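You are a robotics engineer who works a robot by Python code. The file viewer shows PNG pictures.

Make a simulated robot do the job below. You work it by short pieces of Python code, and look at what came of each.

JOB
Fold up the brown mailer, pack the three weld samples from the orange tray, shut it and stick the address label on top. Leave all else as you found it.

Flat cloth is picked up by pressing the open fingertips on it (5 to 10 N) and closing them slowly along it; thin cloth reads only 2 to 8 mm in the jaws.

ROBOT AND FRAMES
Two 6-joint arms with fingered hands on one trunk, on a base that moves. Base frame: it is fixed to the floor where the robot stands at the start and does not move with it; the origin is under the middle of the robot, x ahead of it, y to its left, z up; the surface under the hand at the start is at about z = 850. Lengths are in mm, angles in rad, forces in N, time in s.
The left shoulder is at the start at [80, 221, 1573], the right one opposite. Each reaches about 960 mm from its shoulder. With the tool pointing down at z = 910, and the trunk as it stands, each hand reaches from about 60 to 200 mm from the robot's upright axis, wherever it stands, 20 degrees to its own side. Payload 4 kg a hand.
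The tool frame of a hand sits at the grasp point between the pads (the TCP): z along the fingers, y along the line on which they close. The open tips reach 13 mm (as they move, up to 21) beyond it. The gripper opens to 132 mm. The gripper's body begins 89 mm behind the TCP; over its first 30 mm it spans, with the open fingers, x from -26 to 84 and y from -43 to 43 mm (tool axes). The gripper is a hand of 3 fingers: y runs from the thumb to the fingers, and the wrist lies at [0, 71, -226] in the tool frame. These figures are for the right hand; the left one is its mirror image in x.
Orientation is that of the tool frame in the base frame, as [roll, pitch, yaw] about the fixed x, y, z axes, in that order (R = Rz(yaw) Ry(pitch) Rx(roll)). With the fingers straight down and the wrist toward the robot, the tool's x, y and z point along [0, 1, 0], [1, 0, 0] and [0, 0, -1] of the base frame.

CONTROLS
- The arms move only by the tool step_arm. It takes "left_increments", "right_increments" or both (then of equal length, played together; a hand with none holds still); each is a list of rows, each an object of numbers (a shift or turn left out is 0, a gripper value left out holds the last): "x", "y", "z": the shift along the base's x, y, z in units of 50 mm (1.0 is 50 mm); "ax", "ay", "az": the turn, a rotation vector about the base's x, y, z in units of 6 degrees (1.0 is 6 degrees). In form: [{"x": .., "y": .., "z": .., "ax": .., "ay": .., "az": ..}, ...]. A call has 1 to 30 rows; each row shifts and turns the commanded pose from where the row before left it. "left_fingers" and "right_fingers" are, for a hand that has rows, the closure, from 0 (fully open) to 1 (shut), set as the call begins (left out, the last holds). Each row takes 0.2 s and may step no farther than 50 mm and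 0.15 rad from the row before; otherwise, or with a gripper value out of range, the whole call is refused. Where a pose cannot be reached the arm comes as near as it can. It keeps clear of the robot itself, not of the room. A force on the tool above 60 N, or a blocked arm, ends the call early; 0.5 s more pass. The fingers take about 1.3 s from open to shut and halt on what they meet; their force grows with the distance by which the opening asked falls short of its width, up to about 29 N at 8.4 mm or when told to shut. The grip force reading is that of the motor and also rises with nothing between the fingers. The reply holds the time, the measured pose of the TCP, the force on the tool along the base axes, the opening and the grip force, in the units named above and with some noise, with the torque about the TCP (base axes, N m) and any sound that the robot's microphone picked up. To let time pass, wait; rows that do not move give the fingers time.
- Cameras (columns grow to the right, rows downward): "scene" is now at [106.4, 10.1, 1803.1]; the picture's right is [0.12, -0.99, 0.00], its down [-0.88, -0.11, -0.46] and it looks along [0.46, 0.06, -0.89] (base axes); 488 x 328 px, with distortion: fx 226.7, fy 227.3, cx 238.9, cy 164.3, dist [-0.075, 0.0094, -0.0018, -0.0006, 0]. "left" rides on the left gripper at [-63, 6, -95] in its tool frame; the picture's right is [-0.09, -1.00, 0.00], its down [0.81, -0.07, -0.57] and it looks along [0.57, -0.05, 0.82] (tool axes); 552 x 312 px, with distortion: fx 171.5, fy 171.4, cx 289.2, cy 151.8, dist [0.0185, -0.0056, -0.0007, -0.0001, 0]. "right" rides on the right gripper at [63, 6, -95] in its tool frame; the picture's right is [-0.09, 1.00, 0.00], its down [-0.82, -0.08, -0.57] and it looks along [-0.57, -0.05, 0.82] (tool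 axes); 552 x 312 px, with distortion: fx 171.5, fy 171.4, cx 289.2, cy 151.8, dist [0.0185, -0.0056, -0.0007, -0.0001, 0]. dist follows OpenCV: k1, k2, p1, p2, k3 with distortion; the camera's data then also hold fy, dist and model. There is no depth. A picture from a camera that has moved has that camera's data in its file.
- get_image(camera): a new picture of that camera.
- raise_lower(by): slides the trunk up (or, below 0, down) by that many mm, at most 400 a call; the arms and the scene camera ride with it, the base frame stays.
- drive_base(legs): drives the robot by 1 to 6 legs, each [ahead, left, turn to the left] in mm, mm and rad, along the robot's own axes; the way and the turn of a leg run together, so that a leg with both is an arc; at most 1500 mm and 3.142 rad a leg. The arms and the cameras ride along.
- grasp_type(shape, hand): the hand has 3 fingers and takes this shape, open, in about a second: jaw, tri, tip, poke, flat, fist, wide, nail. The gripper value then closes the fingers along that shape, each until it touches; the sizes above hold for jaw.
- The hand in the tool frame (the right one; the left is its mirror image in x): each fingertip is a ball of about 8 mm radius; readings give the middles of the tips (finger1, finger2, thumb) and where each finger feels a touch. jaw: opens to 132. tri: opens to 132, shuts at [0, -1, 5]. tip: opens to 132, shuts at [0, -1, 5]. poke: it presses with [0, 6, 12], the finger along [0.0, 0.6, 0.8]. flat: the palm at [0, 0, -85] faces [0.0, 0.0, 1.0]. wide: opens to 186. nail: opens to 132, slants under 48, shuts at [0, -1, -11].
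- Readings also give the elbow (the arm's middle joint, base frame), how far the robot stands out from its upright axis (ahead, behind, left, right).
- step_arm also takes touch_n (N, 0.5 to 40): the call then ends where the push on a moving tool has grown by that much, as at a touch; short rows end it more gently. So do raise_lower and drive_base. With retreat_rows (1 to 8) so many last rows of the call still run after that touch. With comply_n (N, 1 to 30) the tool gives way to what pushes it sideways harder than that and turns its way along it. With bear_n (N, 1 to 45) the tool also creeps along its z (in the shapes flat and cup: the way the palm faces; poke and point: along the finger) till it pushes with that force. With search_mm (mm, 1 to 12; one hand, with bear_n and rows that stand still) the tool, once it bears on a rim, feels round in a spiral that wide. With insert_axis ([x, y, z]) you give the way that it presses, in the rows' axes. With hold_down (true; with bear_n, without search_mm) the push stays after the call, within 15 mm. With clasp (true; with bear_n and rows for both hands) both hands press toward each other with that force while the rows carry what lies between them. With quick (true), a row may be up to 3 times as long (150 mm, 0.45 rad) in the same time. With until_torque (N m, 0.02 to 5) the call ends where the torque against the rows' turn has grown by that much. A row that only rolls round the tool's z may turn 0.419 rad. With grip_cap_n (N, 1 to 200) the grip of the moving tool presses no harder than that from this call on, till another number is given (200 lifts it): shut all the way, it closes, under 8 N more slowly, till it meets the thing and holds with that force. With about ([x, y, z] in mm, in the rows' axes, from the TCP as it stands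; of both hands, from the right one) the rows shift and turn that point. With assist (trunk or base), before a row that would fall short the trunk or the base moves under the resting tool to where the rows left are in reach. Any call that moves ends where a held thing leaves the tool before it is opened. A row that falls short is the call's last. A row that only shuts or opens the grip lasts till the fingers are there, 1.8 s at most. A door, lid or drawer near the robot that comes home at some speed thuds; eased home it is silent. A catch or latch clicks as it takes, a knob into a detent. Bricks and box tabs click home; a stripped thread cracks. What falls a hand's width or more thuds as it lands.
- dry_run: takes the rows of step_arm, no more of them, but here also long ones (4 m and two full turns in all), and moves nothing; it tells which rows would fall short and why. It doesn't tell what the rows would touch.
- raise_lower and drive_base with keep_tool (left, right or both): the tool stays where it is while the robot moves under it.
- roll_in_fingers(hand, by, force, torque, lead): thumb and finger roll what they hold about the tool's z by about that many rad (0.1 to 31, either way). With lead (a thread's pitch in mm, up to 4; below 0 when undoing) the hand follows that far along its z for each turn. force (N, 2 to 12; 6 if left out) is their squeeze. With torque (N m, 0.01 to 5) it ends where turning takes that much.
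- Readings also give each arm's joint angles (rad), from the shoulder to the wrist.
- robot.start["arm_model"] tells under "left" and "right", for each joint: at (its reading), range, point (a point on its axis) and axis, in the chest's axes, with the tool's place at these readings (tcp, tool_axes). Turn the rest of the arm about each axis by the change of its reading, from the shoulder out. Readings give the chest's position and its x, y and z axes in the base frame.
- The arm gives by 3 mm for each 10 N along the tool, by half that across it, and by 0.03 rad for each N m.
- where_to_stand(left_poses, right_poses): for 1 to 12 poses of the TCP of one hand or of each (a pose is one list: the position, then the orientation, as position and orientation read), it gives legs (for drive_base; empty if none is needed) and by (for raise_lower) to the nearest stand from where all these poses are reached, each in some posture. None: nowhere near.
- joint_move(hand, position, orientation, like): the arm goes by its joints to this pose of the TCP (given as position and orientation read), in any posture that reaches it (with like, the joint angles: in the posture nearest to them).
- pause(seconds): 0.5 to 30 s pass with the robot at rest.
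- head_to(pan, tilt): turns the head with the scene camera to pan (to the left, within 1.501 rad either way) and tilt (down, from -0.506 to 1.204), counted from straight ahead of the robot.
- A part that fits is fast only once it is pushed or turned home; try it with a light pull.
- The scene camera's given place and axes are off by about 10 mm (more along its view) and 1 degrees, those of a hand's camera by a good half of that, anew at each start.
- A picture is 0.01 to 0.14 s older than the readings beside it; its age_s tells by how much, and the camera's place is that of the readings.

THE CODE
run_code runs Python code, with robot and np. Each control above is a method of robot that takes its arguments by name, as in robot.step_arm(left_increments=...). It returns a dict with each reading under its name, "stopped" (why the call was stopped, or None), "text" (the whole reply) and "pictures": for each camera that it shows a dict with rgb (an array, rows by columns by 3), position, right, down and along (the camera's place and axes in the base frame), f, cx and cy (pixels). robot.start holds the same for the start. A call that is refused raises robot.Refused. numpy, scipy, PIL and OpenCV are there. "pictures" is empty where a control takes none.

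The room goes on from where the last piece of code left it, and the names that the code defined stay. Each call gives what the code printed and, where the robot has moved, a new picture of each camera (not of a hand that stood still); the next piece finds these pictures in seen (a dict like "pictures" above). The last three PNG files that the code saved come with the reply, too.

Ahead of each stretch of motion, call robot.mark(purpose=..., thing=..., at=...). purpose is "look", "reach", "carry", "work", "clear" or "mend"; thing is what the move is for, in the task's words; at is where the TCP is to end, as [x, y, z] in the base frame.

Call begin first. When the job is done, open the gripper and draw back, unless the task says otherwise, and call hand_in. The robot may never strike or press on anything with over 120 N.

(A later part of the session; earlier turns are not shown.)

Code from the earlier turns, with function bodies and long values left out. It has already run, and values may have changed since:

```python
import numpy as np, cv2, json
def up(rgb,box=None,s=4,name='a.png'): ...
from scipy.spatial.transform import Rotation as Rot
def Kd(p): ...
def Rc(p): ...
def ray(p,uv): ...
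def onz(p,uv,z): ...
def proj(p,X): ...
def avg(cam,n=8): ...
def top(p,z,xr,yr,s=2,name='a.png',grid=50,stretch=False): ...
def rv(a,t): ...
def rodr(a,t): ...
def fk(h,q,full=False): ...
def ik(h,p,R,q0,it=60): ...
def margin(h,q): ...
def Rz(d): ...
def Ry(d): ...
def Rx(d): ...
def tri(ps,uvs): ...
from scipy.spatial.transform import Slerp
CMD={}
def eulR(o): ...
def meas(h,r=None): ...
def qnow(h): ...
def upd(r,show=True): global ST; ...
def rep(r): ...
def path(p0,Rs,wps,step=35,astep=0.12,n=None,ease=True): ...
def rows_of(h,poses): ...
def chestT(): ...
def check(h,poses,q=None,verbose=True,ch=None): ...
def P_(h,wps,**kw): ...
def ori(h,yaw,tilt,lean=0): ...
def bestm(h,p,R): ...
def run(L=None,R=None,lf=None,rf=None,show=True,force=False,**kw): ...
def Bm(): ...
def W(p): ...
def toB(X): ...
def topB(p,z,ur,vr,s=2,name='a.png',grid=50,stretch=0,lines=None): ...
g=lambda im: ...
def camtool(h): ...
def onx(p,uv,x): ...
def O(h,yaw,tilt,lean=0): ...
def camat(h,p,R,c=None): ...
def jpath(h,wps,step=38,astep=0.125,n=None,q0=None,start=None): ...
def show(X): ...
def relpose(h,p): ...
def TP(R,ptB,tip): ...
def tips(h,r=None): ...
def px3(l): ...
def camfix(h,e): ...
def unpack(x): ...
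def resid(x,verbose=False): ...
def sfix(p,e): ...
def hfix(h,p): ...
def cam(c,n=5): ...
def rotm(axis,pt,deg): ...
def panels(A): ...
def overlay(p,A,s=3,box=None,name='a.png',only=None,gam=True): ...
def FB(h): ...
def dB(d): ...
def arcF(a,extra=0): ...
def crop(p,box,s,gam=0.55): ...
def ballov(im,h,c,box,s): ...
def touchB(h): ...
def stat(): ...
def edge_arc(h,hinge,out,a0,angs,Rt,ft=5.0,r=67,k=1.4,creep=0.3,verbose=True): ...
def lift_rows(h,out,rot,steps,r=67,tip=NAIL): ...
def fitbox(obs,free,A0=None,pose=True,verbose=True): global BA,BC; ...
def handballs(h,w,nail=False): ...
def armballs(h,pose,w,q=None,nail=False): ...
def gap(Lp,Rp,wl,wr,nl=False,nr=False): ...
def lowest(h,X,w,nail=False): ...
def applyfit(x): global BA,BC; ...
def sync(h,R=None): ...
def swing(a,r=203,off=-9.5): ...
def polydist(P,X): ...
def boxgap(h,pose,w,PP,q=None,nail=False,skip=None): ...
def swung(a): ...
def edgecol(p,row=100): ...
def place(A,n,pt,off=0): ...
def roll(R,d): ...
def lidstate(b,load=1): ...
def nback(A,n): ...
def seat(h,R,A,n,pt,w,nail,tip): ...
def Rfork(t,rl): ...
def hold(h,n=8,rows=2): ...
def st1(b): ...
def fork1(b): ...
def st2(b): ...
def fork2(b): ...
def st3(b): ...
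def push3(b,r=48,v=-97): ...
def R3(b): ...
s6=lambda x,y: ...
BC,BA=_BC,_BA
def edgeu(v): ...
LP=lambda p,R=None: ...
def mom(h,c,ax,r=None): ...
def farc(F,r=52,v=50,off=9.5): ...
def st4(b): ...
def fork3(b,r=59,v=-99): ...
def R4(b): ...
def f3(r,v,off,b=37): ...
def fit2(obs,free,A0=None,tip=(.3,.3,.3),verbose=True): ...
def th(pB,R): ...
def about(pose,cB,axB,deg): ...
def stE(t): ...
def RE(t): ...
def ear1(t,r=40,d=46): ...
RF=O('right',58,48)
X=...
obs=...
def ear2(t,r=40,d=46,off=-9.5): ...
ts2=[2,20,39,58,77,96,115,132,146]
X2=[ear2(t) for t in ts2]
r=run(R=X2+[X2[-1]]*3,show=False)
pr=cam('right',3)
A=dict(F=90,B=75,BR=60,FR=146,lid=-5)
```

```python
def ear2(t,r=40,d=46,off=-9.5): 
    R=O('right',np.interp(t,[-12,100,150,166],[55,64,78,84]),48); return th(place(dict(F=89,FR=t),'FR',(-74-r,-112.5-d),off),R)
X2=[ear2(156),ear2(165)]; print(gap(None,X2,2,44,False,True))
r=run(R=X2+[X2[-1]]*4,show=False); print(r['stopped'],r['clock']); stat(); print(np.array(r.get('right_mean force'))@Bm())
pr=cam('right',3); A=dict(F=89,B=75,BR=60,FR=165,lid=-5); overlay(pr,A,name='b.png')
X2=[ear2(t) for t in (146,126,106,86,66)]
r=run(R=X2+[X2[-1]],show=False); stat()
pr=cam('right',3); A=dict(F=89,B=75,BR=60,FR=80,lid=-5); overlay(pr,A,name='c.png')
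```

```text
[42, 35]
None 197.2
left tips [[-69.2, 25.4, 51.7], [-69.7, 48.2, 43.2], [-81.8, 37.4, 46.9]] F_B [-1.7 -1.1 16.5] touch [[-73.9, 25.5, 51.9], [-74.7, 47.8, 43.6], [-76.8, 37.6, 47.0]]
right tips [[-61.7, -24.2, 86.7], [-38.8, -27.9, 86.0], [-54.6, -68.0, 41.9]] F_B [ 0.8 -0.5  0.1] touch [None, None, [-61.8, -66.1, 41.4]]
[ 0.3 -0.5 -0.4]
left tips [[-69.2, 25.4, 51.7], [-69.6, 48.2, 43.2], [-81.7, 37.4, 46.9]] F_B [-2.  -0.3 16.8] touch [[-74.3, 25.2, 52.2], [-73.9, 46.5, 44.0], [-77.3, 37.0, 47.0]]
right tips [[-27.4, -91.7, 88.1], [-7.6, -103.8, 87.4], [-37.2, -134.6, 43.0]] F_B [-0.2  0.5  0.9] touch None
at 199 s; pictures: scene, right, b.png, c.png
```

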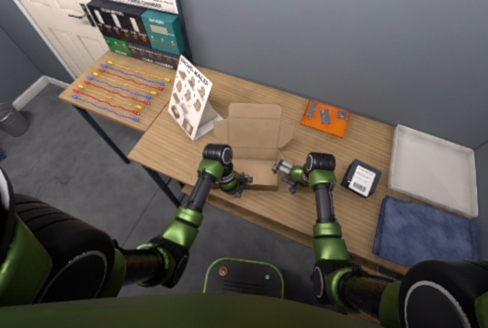

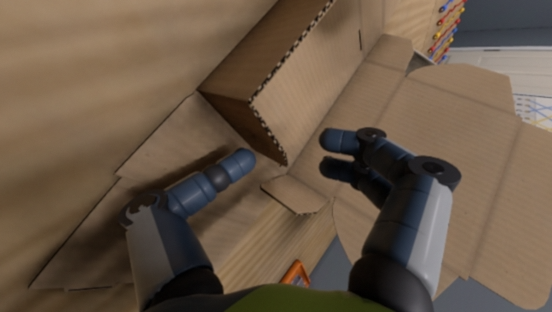

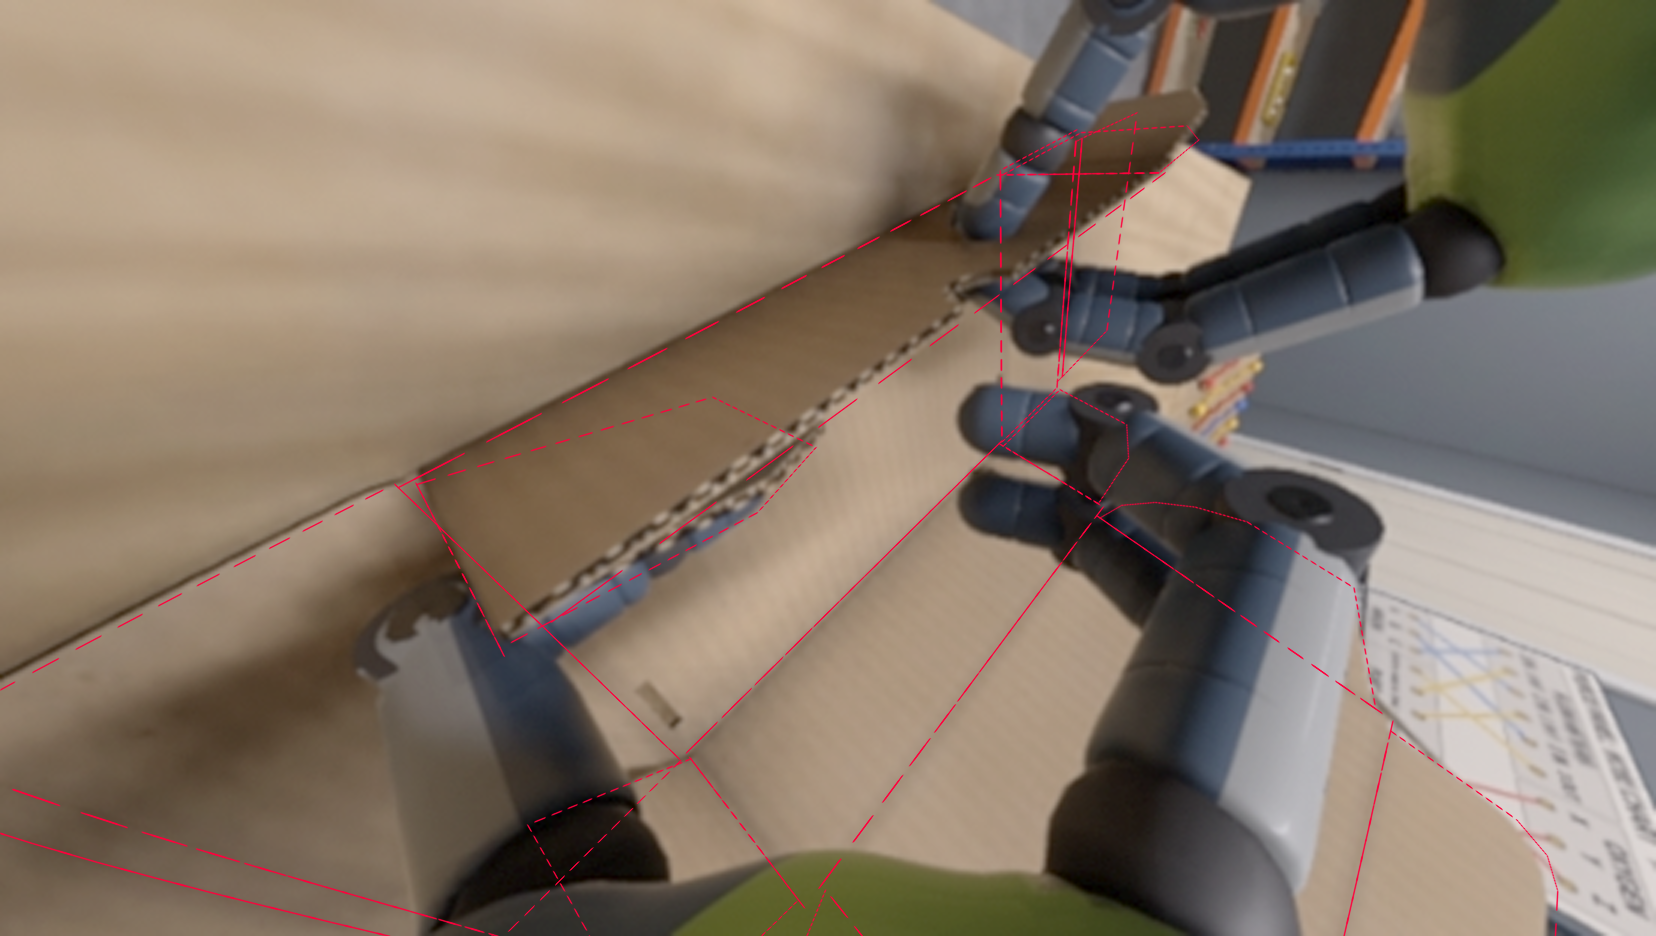

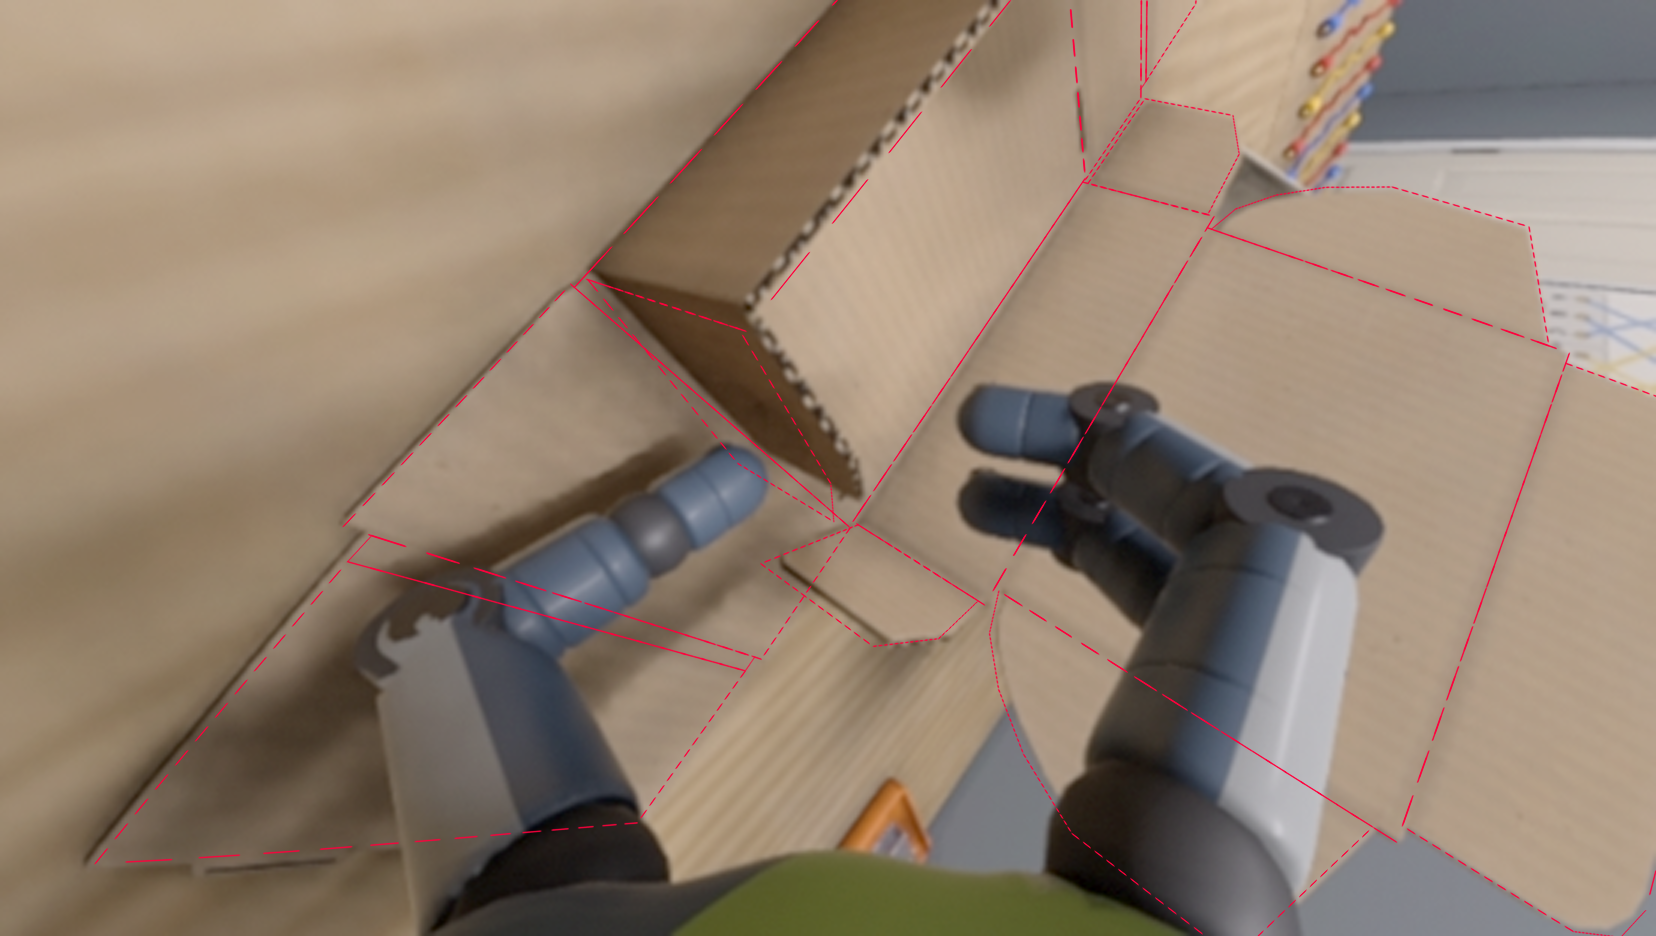

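```python
print(BC,BA,[(v,round(edgeu(v))) for v in (0,115,185,230,256)])
ps=cam('scene'); A=dict(F=89,B=75,BR=57,FR=90,FL=-9,lid=-5); overlay(ps,A,s=6,box=(170,80,360,240),name='a.png')
pl=cam('left',3); overlay(pl,A,name='b.png')
PINN=np.array([0,-0.5,-11.5])
Rf=O('right',50,24); Af=dict(F=89,B=92,BR=130,FR=90,lid=-5)
Pf=(TP(Rf,place(Af,'BR',(74+43,-112.5-48),0),PINN),Rf)
Ppre=about(Pf,[74,0,1],[0,1,0],19)
for nm,P,A_ in (('final',Pf,Af),('pre',Ppre,dict(Af,B=73))):
    qs,_,_=check('right',P_('right',[P],step=50)); PP=panels(A_)
    for w in (2,14): print(nm,w,toB(P[0]).round(),boxgap('right',P,w,{k:PP[k] for k in('B','BR','DR','lid','F','FR')},qs[-1],True),gap(None,[P],2,w,False,True))
```

```text
[489.5 194.2 849.9] 31.64269954273022 [(0, -164), (115, -119), (185, -92), (230, -75), (256, -65)]
right n 4 min margin 0.29 bad [] q [-0.3, 0.36, 1.13, -0.17, -1.72, -0.65]
final 2 [ 39. -78.  32.] {'B': 6, 'BR': 0, 'DR': 18, 'lid': 1, 'F': 51, 'FR': 0} [66]
final 14 [ 39. -78.  32.] {'B': 3, 'BR': 5, 'DR': 19, 'lid': -1, 'F': 51, 'FR': 0} [66]
right n 6 min margin 0.17 bad [] q [-0.26, 0.75, 0.47, -0.12, -1.76, -0.71]
pre 2 [ 51. -78.  42.] {'B': 6, 'BR': 0, 'DR': 18, 'lid': 1, 'F': 85, 'FR': 28} [96]
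pre 14 [ 51. -78.  42.] {'B': 3, 'BR': 5, 'DR': 19, 'lid': -1, 'F': 82, 'FR': 25} [96]
at 199 s; pictures: a.png, b.png
```

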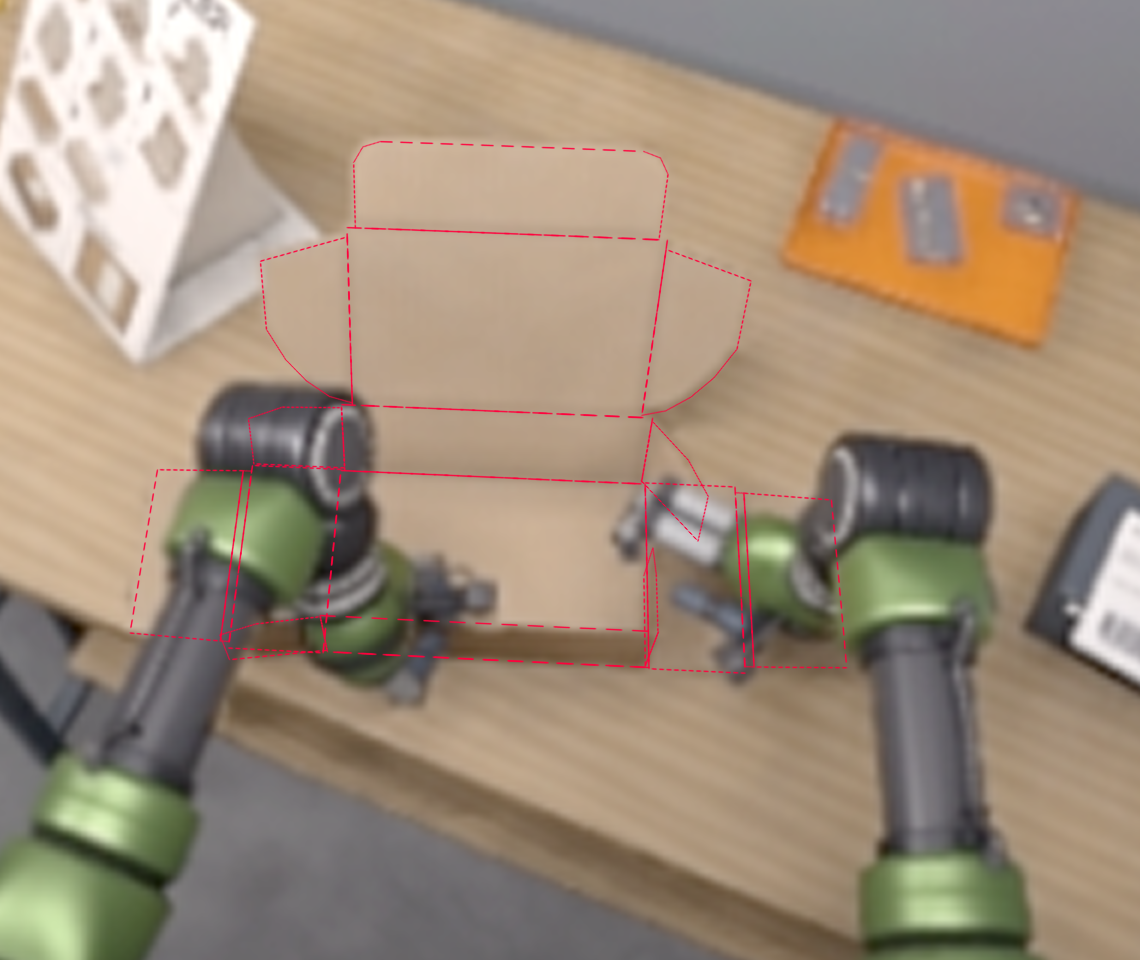

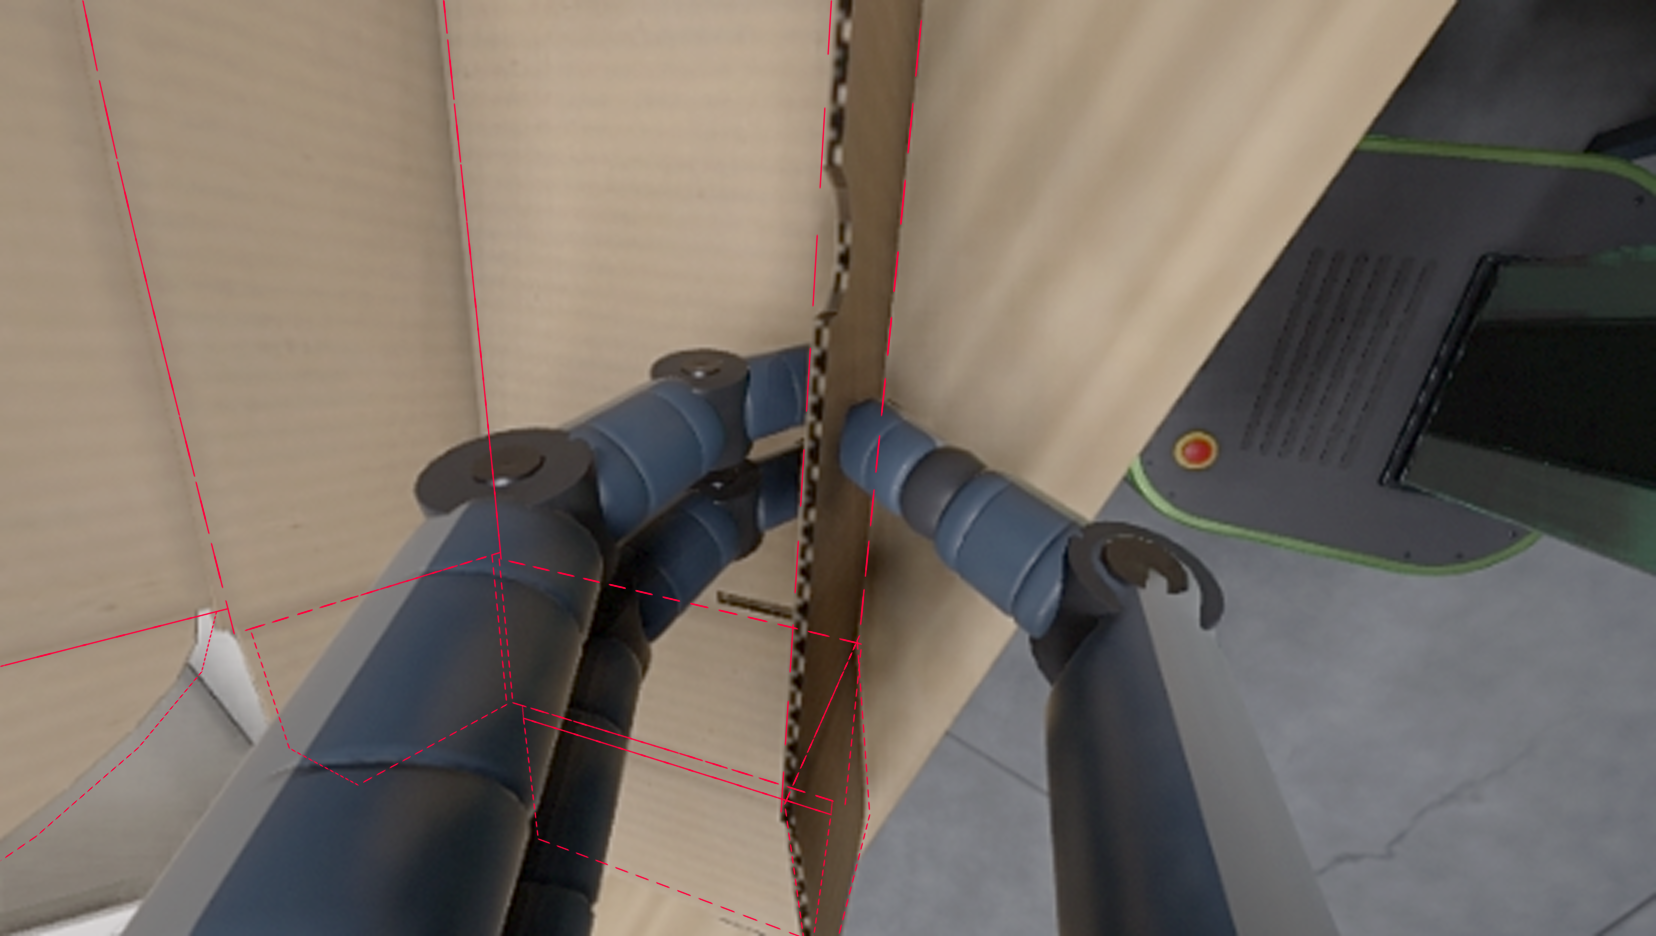

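```python
c,C=chestT(); sh=dB([-42,0,0])
def marg(h,P,dz,start=None):
    qs,bad,w=check(h,path(*(start or CMD[h]),[P],step=50,astep=.2),verbose=False,ch=(c+[0,0,dz],C))
    return -1 if (bad and bad[-1][0]==len(qs)-1) else round(float(margin(h,qs[-1]).min()),2)
for dz in (0,30,55):
    print('dz',dz,'L slide',marg('left',(CMD['left'][0]+sh,CMD['left'][1]),dz),'R pre',marg('right',(Ppre[0]+sh,Ppre[1]),dz),'R fin',marg('right',(Pf[0]+sh,Pf[1]),dz))
    print('   L side',[ (y,t,marg('left',(W(p)+sh,O('left',y,t)),dz)) for y,t,p in ((90,0,[0,112,35]),(90,10,[0,112,35]),(90,30,[0,90,90]),(90,50,[-40,240,10]),(60,50,[-40,240,10]),(90,75,[0,125,80]),(80,50,[60,150,60]))], marg('left',(W([90,150,50])+sh,roll(O('left',80,57),44)),dz))
```

```text
dz 0 L slide 0.07 R pre 0.06 R fin 0.23
   L side [(90, 0, 0.17), (90, 10, 0.25), (90, 30, 0.22), (90, 50, 0.52), (60, 50, 0.59), (90, 75, 0.44), (80, 50, 0.47)] 0.72
dz 30 L slide 0.15 R pre 0.19 R fin 0.33
   L side [(90, 0, 0.25), (90, 10, 0.33), (90, 30, 0.31), (90, 50, 0.61), (60, 50, 0.68), (90, 75, 0.52), (80, 50, 0.56)] 0.66
dz 55 L slide 0.21 R pre 0.33 R fin 0.41
   L side [(90, 0, 0.32), (90, 10, 0.4), (90, 30, 0.38), (90, 50, 0.69), (60, 50, 0.76), (90, 75, 0.6), (80, 50, 0.64)] 0.6
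at 199 s; pictures: none, as the robot has not moved
```

```python
sync('left')
pL=CMD['left'][0]
XL=P_('left',[(pL+dB([-3,0,5.5]),None),(pL+dB([-42,0,5.5]),None)],step=9)
XR=P_('right',[th([-30,-175,50],O('right',72,48))],n=len(XL))
robot.mark(purpose='carry',thing='mailer (slide its left flap over the table edge)',at=XL[-1][0].tolist())
r=run(L=XL+[XL[-1]],R=XR,show=False); stat()
BC=BC+dB([-42,0,0])
ps=cam('scene'); pl=cam('left',3); pr=cam('right',3); overlay(ps,A,s=6,box=(170,80,360,240),name='a.png'); overlay(pl,A,name='b.png'); overlay(pr,A,name='c.png')
```

```text
left tips [[-111.0, 22.3, 51.9], [-108.9, 44.8, 42.6], [-124.2, 34.2, 46.2]] F_B [0.8 0.6 1.7] touch [[-115.6, 22.3, 50.9], [-113.8, 43.5, 42.7], [-118.2, 33.9, 46.7]]
right tips [[-28.4, -126.6, 95.8], [-6.6, -134.7, 95.1], [-30.0, -170.7, 50.8]] F_B [ 0.   0.2 -0.6] touch None
at 201 s; pictures: scene, right, left, a.png, b.png, c.png
```

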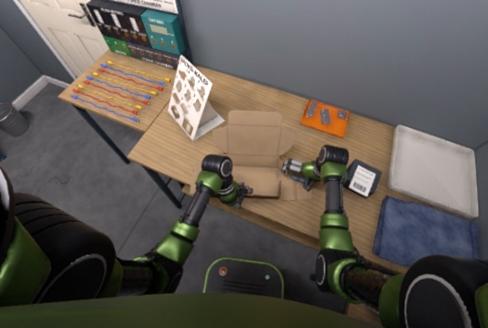

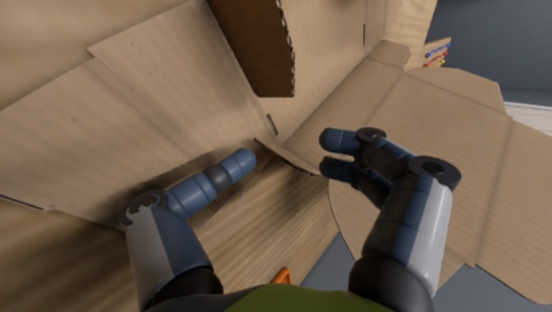

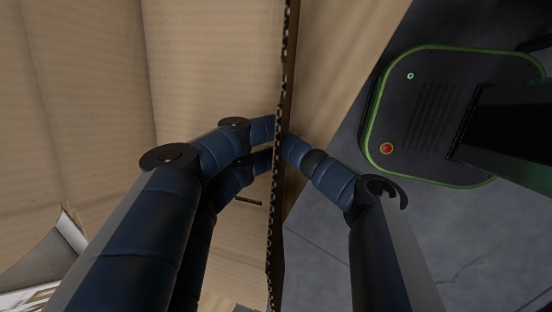

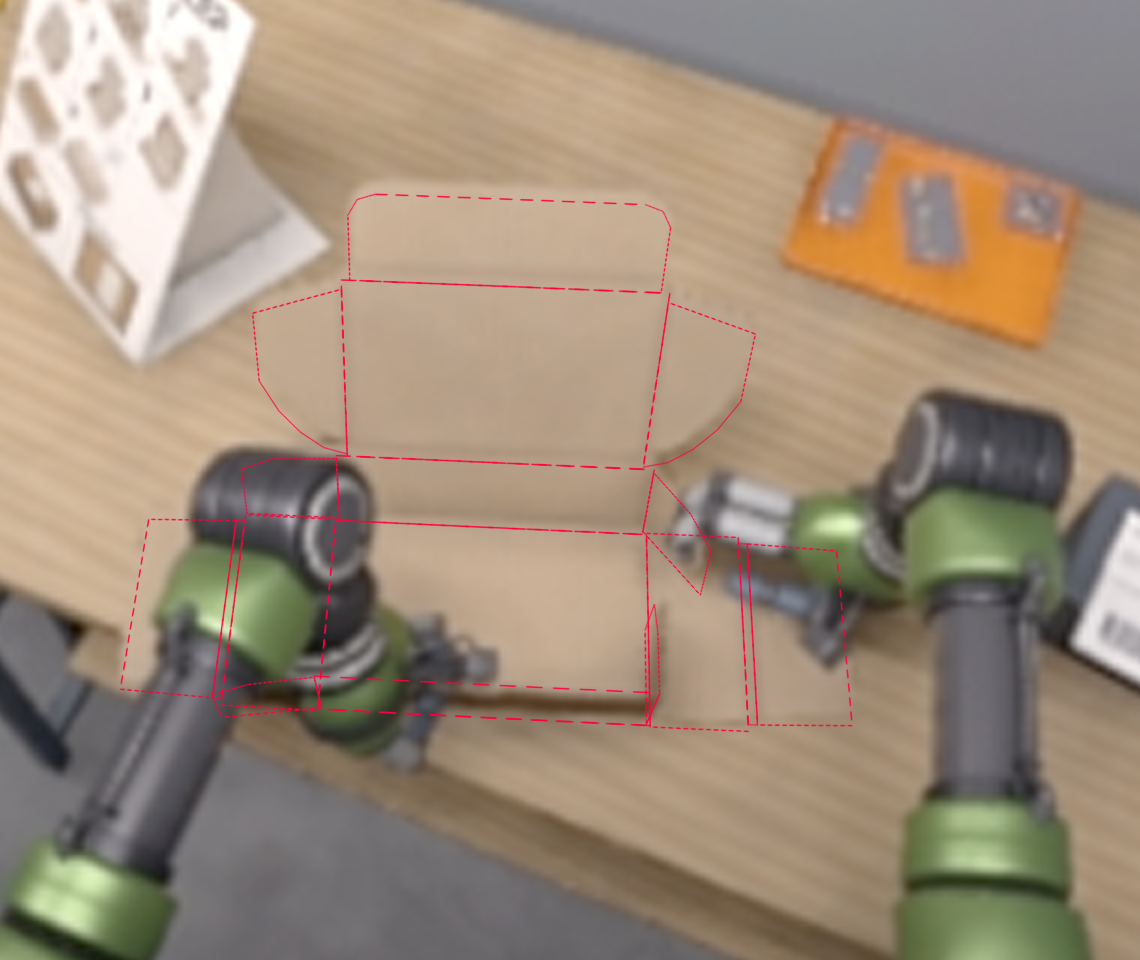

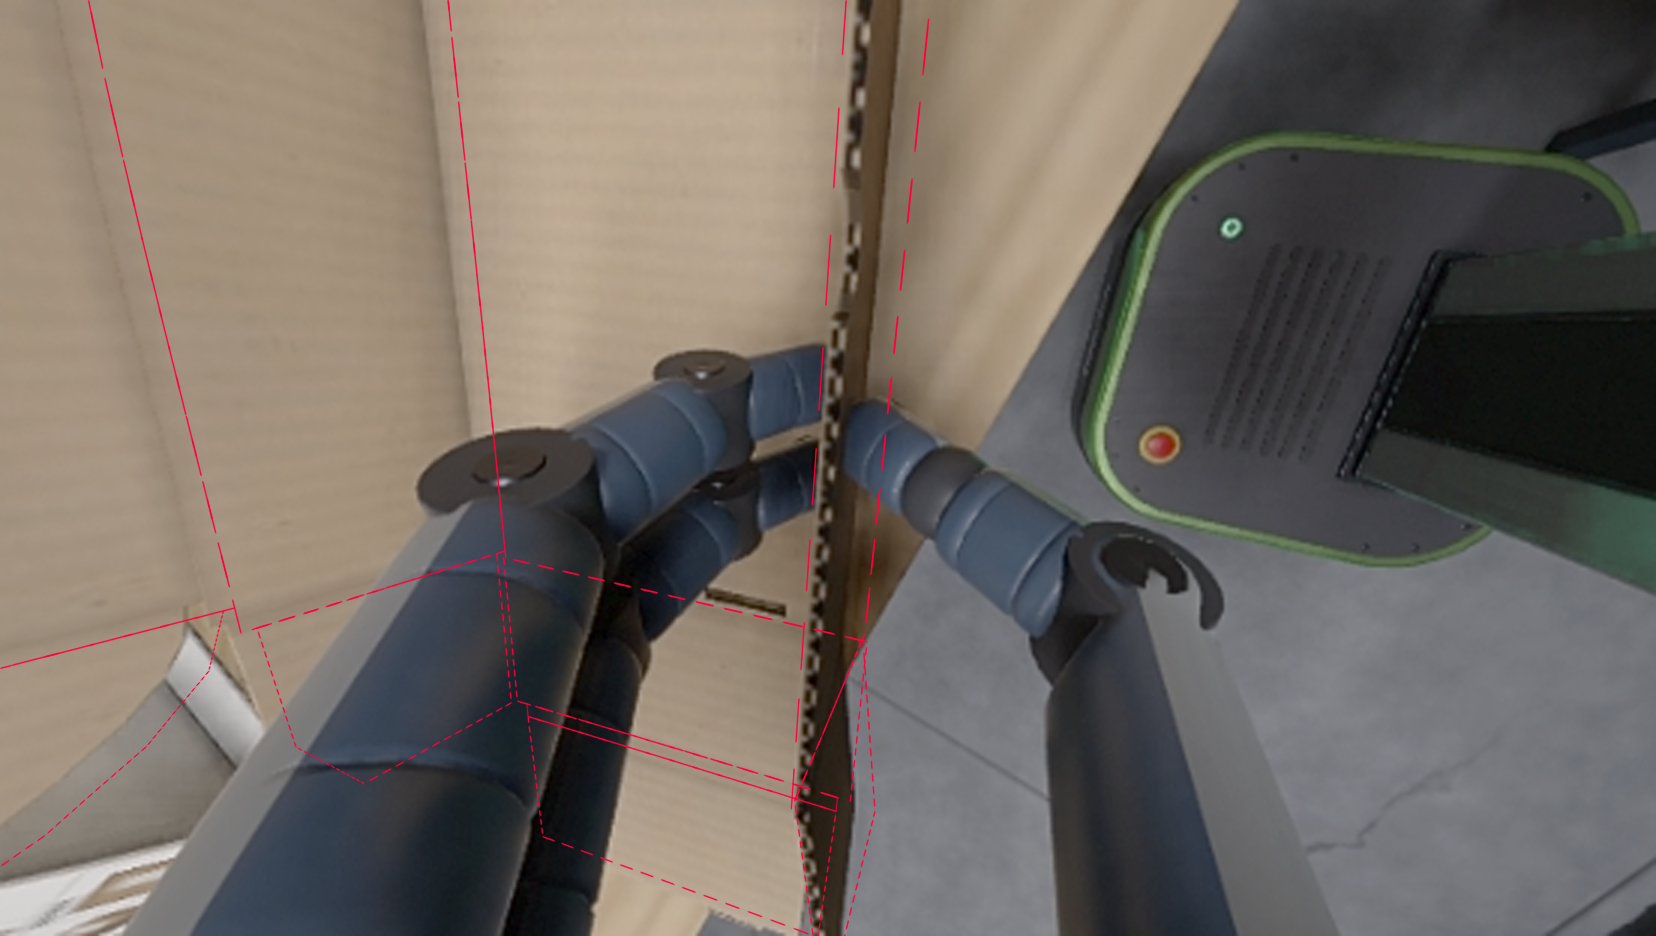

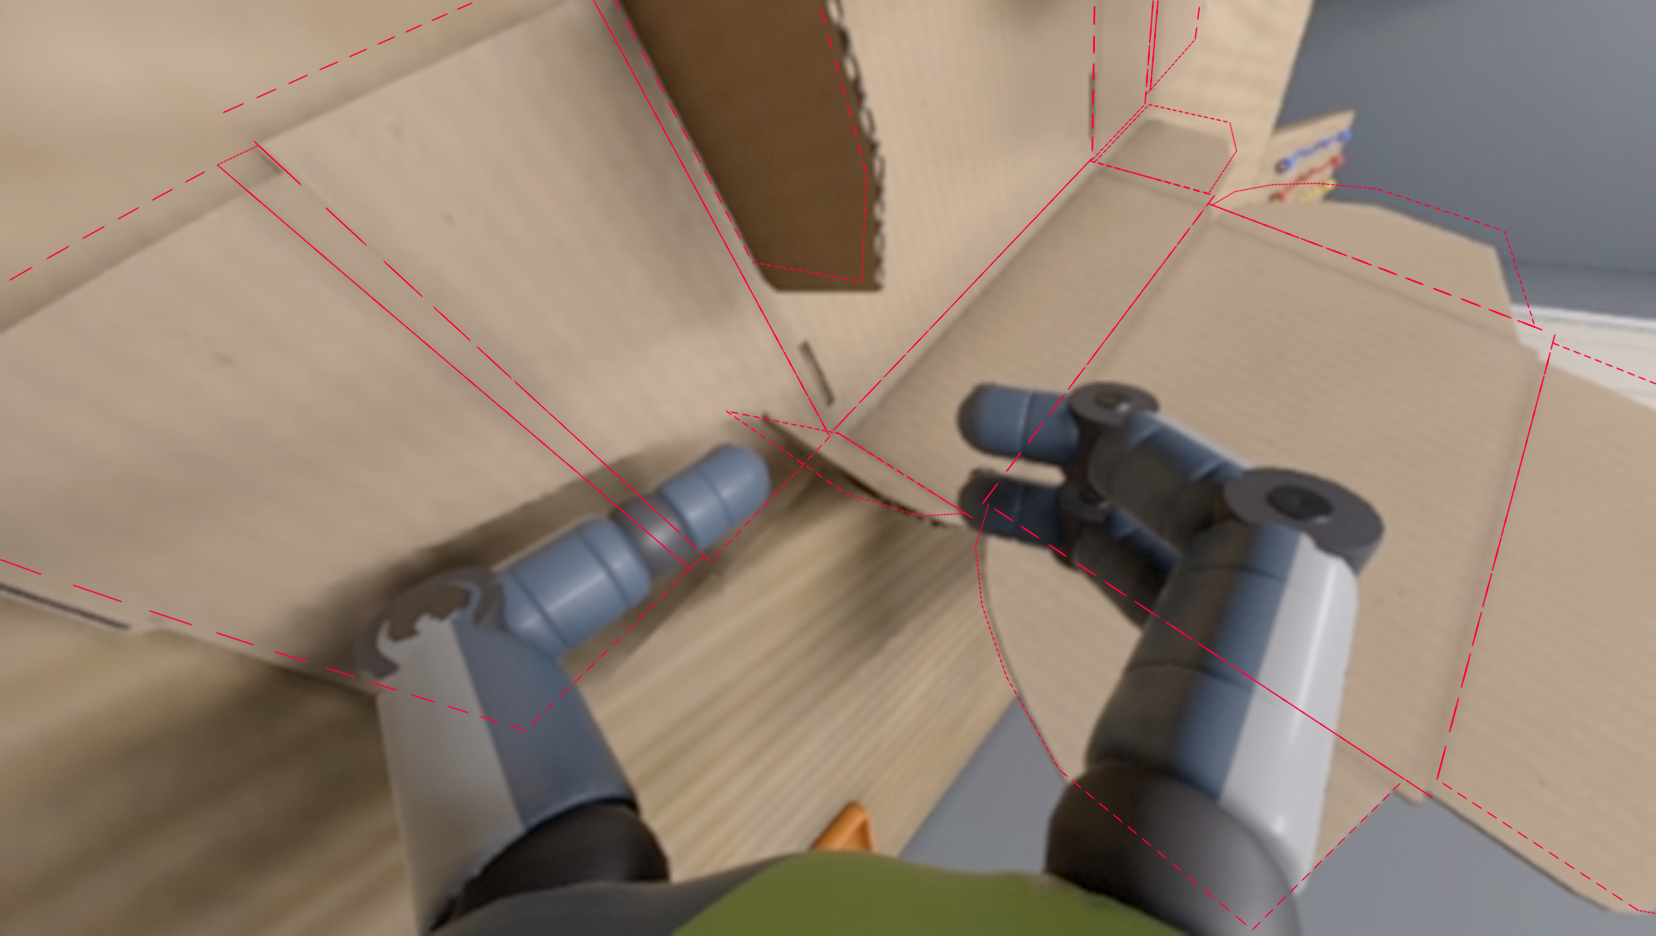

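```python
obs=[(pr,'base',(24,-109.3),(804,343)),(pr,'base',(54,-109.3),(830,402)),(pr,'SR1',(-70,-183.5),(279,171)),(pr,'FR',(-124,-182,-1),(880,288)),(pr,'FR',(-83,-182,-1),(776,289)),(pr,'lid',(142,104.5),(1216,214)),(pr,'lid',(288,104.5),(1522,345)),(pr,'lid',(288,-104.5),(1418,802)),(pr,'BL',(124,182),(1229,138)),(pr,'BR',(83,-182,0),(765,416)),(pr,'BR',(124,-182,0),(872,487)),
(pl,'base',(-24,109.3),(708,592)),(pl,'base',(-54,109.3),(784,610)),(pl,'lid',(142,104.5),(195,603)),(pl,'base',((73,-100),(73,100)),(422,0)),(pl,'F',((-141,-100,0),(-141,100,0)),(857,100)),(pl,'F',((-141,-100,0),(-141,100,0)),(808,700)),(pl,'F',((-74,-100,-1),(-74,100,-1)),(901,5))]
x=fit2(obs,['F','B','BR','lid','FR'],dict(F=84,B=75,BR=55,FR=90,lid=-5),tip=(1,1,1)); applyfit(x); print([(v,round(edgeu(v))) for v in (0,115,185,230,256)]); stat()
```

```text
shift [ 6.3 -0.9 -0.8] pitch,roll,lift [ 0.9 -0.7  1.2] {'F': 82.1, 'B': 75.1, 'BR': 62.3, 'lid': -10.6, 'FR': 86.4} res [-0.7  0.5  0.7  1.2  1.8 -1.1 -0.4  0.5  0.9 -0.1 -1.5  0.5  1.5  6.1
 -0.5  2.3  0.2 -0.6 -0.8 -0.   0.7  0.   0.  -0.6  1.1 -0.5  2.9  0.6
 -0.6  0.3 -0.2  2.3]
[(0, -128), (115, -85), (185, -59), (230, -43), (256, -33)]
left tips [[-75.5, 22.2, 51.9], [-73.8, 44.7, 42.6], [-88.9, 33.9, 46.2]] F_B [0.8 0.6 1.7] touch [[-80.1, 22.1, 50.9], [-78.7, 43.3, 42.7], [-82.9, 33.7, 46.7]]
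right tips [[9.1, -125.6, 95.8], [30.9, -133.4, 95.1], [8.0, -169.7, 50.8]] F_B [ 0.   0.2 -0.6] touch None
at 201 s; pictures: none, as the robot has not moved
```

```python
THN=lambda w: np.array([0,-w/2-8.5,-12.8])
Rf=O('right',50,26); Af=dict(F=88,B=92,BR=130,FR=88,lid=-6)
Pf=(TP(Rf,place(Af,'BR',(74+43,-112.5-48),0),PINN),Rf)
Ppre=about(Pf,[74,0,1],[0,1,0],18)
def eb(t,R,w,off=-9.5,r=42,d=48): return (TP(R,place(dict(B=75,BR=t),'BR',(74+r,-112.5-d),off),THN(w)),R)
X1=P_('right',[eb(58,O('right',72,48),44,-17),eb(75,O('right',68,45),44),eb(92,O('right',63,40),44)],step=18)
mid=Slerp([0,1],Rot.from_matrix([X1[-1][1],Ppre[1]]))(0.5).as_matrix()
X2=path(*X1[-1],[eb(110,mid,14),Ppre],step=12,astep=.1)
qs,_,_=check('right',X1+X2+[about(Pf,[74,0,1],[0,1,0],d) for d in (12,6,0)])
for i,(p,q) in enumerate(zip(X1+X2,qs)):
    w=44 if i<len(X1) else 14; t=toB(p[0]+p[1]@THN(w))
    best=min(np.arange(58,140,2.),key=lambda a:abs((t-place(dict(B=75,BR=a),'BR',(116,-160),0))@(place(dict(B=75,BR=a),'BR',(116,-160),1)-place(dict(B=75,BR=a),'BR',(116,-160),0))+9.5))
    PP=panels(dict(Af,B=75,BR=best,F=82)); print(w,t.round(),best,boxgap('right',p,w,{k:PP[k] for k in('B','BR','DR','lid','FR')},q,True,[20,21]),round(margin('right',q).min(),2))
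print(gap(None,X1+X2+[Pf],2,30,False,True))
```

```text
right n 15 min margin 0.08 bad [] q [-0.3, 0.23, 1.32, -0.15, -1.75, -0.64]
44 [  22. -168.   50.] 58.0 {'B': 47, 'BR': 15, 'DR': 43, 'lid': 49, 'FR': 40} 0.45
44 [  35. -161.   50.] 58.0 {'B': 34, 'BR': 15, 'DR': 30, 'lid': 35, 'FR': 50} 0.47
44 [  49. -155.   50.] 58.0 {'B': 24, 'BR': 17, 'DR': 18, 'lid': 21, 'FR': 62} 0.48
44 [  49. -144.   51.] 60.0 {'B': 22, 'BR': 13, 'DR': 16, 'lid': 16, 'FR': 61} 0.47
44 [  42. -132.   53.] 78.0 {'B': 25, 'BR': 16, 'DR': 22, 'lid': 20, 'FR': 47} 0.44
44 [  38. -120.   54.] 92.0 {'B': 23, 'BR': 18, 'DR': 27, 'lid': 19, 'FR': 36} 0.39
14 [  42. -108.   60.] 106.0 {'B': 19, 'BR': 5, 'DR': 22, 'lid': 19, 'FR': 33} 0.32
14 [  40. -107.   57.] 108.0 {'B': 17, 'BR': 5, 'DR': 22, 'lid': 17, 'FR': 30} 0.26
14 [  38. -105.   54.] 110.0 {'B': 16, 'BR': 5, 'DR': 21, 'lid': 16, 'FR': 27} 0.2
14 [  39. -101.   53.] 114.0 {'B': 12, 'BR': 7, 'DR': 20, 'lid': 12, 'FR': 25} 0.15
14 [ 39. -97.  51.] 120.0 {'B': 7, 'BR': 8, 'DR': 20, 'lid': 5, 'FR': 23} 0.11
14 [ 40. -92.  50.] 124.0 {'B': 3, 'BR': 10, 'DR': 18, 'lid': -1, 'FR': 23} 0.08
[164, 164, 163, 150, 128, 108, 104, 100, 98, 97, 97, 99, 73]
at 201 s; pictures: none, as the robot has not moved
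```

```python
robot.mark(purpose='reach',thing='right rear ear of the mailer (hold the back wall by it)',at=Ppre[0].tolist())
r=run(R=X1,show=False); r=run(R=X2,rf=0.90,show=False); stat()
pr=cam('right',3); A=dict(F=82,B=74,BR=124,FR=88,FL=-9,lid=-7); overlay(pr,A,name='c.png')
```

```text
left tips [[-76.4, 22.1, 52.3], [-74.1, 44.8, 42.7], [-89.2, 33.9, 46.3]] F_B [-1.5 -0.5  2.9] touch [[-80.9, 22.9, 51.5], [-79.7, 44.0, 42.9], [-84.0, 34.3, 48.7]]
right tips [[54.4, -58.9, 60.9], [72.4, -73.4, 55.7], [38.1, -91.2, 51.2]] F_B [-0.3 -0.7  0.3] touch [None, None, [42.7, -84.3, 49.4]]
at 205 s; pictures: scene, right, c.png
```

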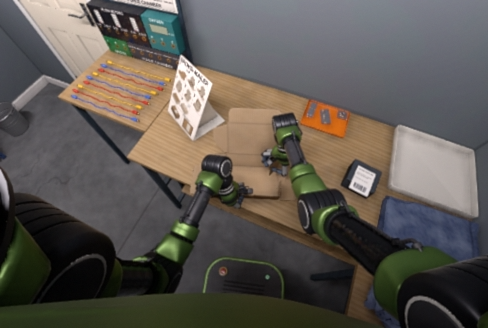

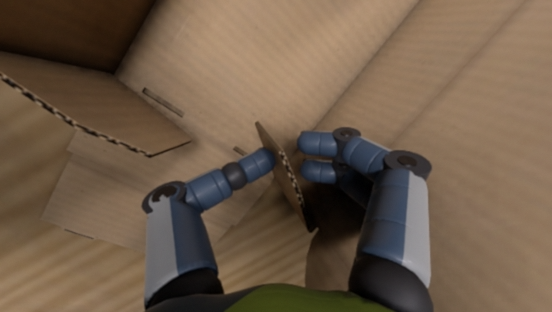

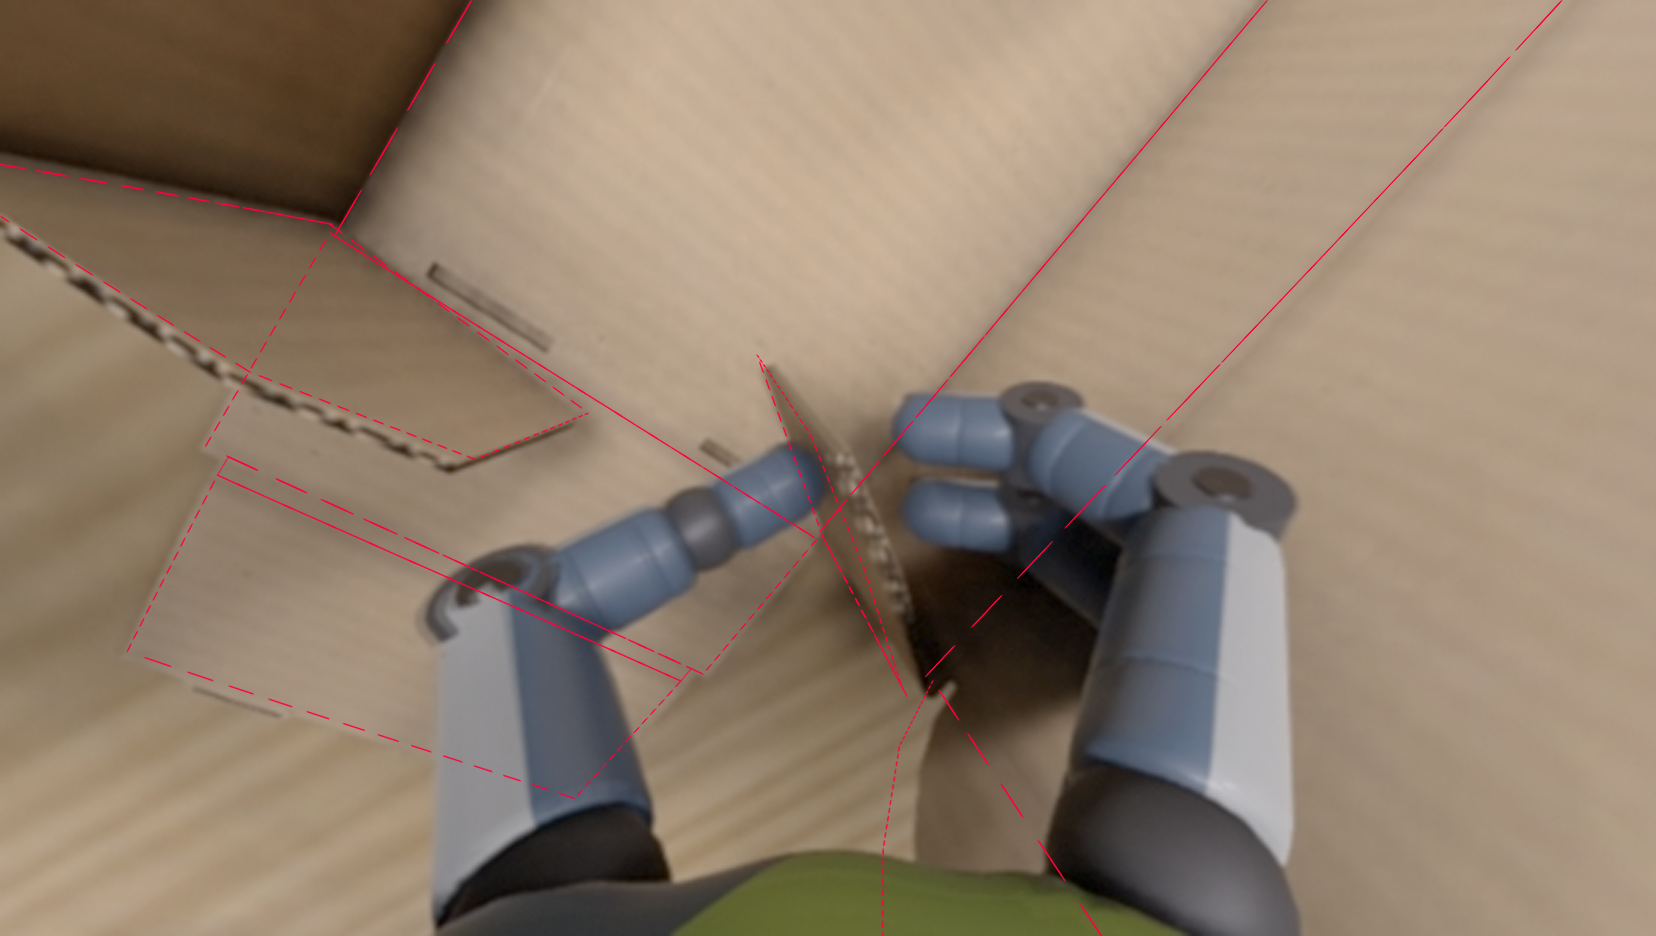

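```python
r=run(R=[CMD['right']],rf=1.0,grip_cap_n=26,show=False); stat()
X=[about(Ppre,[74,0,1],[0,1,0],-d) for d in (5,10,15,20)]
check('right',X)
robot.mark(purpose='work',thing='back wall of the mailer (hold it upright by its ear)',at=X[-1][0].tolist())
r=run(R=X+[X[-1]],show=False); stat()
pr=cam('right',3); pl=cam('left',3); A=dict(F=84,B=90,BR=130,FR=90,FL=-9,lid=-5); overlay(pr,A,name='c.png'); overlay(pl,A,name='b.png')
```

```text
left tips [[-76.6, 22.2, 52.3], [-74.3, 44.9, 42.7], [-89.4, 34.1, 46.3]] F_B [-1.2 -0.8  2. ] touch [[-81.5, 22.3, 49.9], [-79.0, 44.8, 43.5], [-84.1, 33.7, 47.4]]
right tips [[48.4, -63.8, 58.4], [66.3, -78.6, 52.6], [45.5, -83.5, 54.4]] F_B [-0.9  0.5  0.3] touch [[46.1, -68.6, 60.0], [63.5, -83.1, 55.2], [44.3, -76.0, 47.1]]
right n 4 min margin 0.10 bad [] q [-0.31, 0.19, 1.36, -0.15, -1.72, -0.63]
left tips [[-76.8, 22.8, 51.1], [-74.5, 45.5, 41.5], [-89.6, 34.7, 45.1]] F_B [ 0.2 -0.1  2.6] touch [[-81.1, 23.4, 50.1], [-80.2, 44.8, 42.4], [-83.8, 35.0, 46.7]]
right tips [[27.6, -63.9, 45.8], [47.2, -79.8, 47.6], [27.2, -83.8, 41.4]] F_B [ 1.4  0.1 -0.5] touch [[25.3, -68.7, 46.1], [43.5, -83.7, 47.0], [30.3, -77.6, 35.2]]
at 210 s; pictures: scene, right, c.png, b.png
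```

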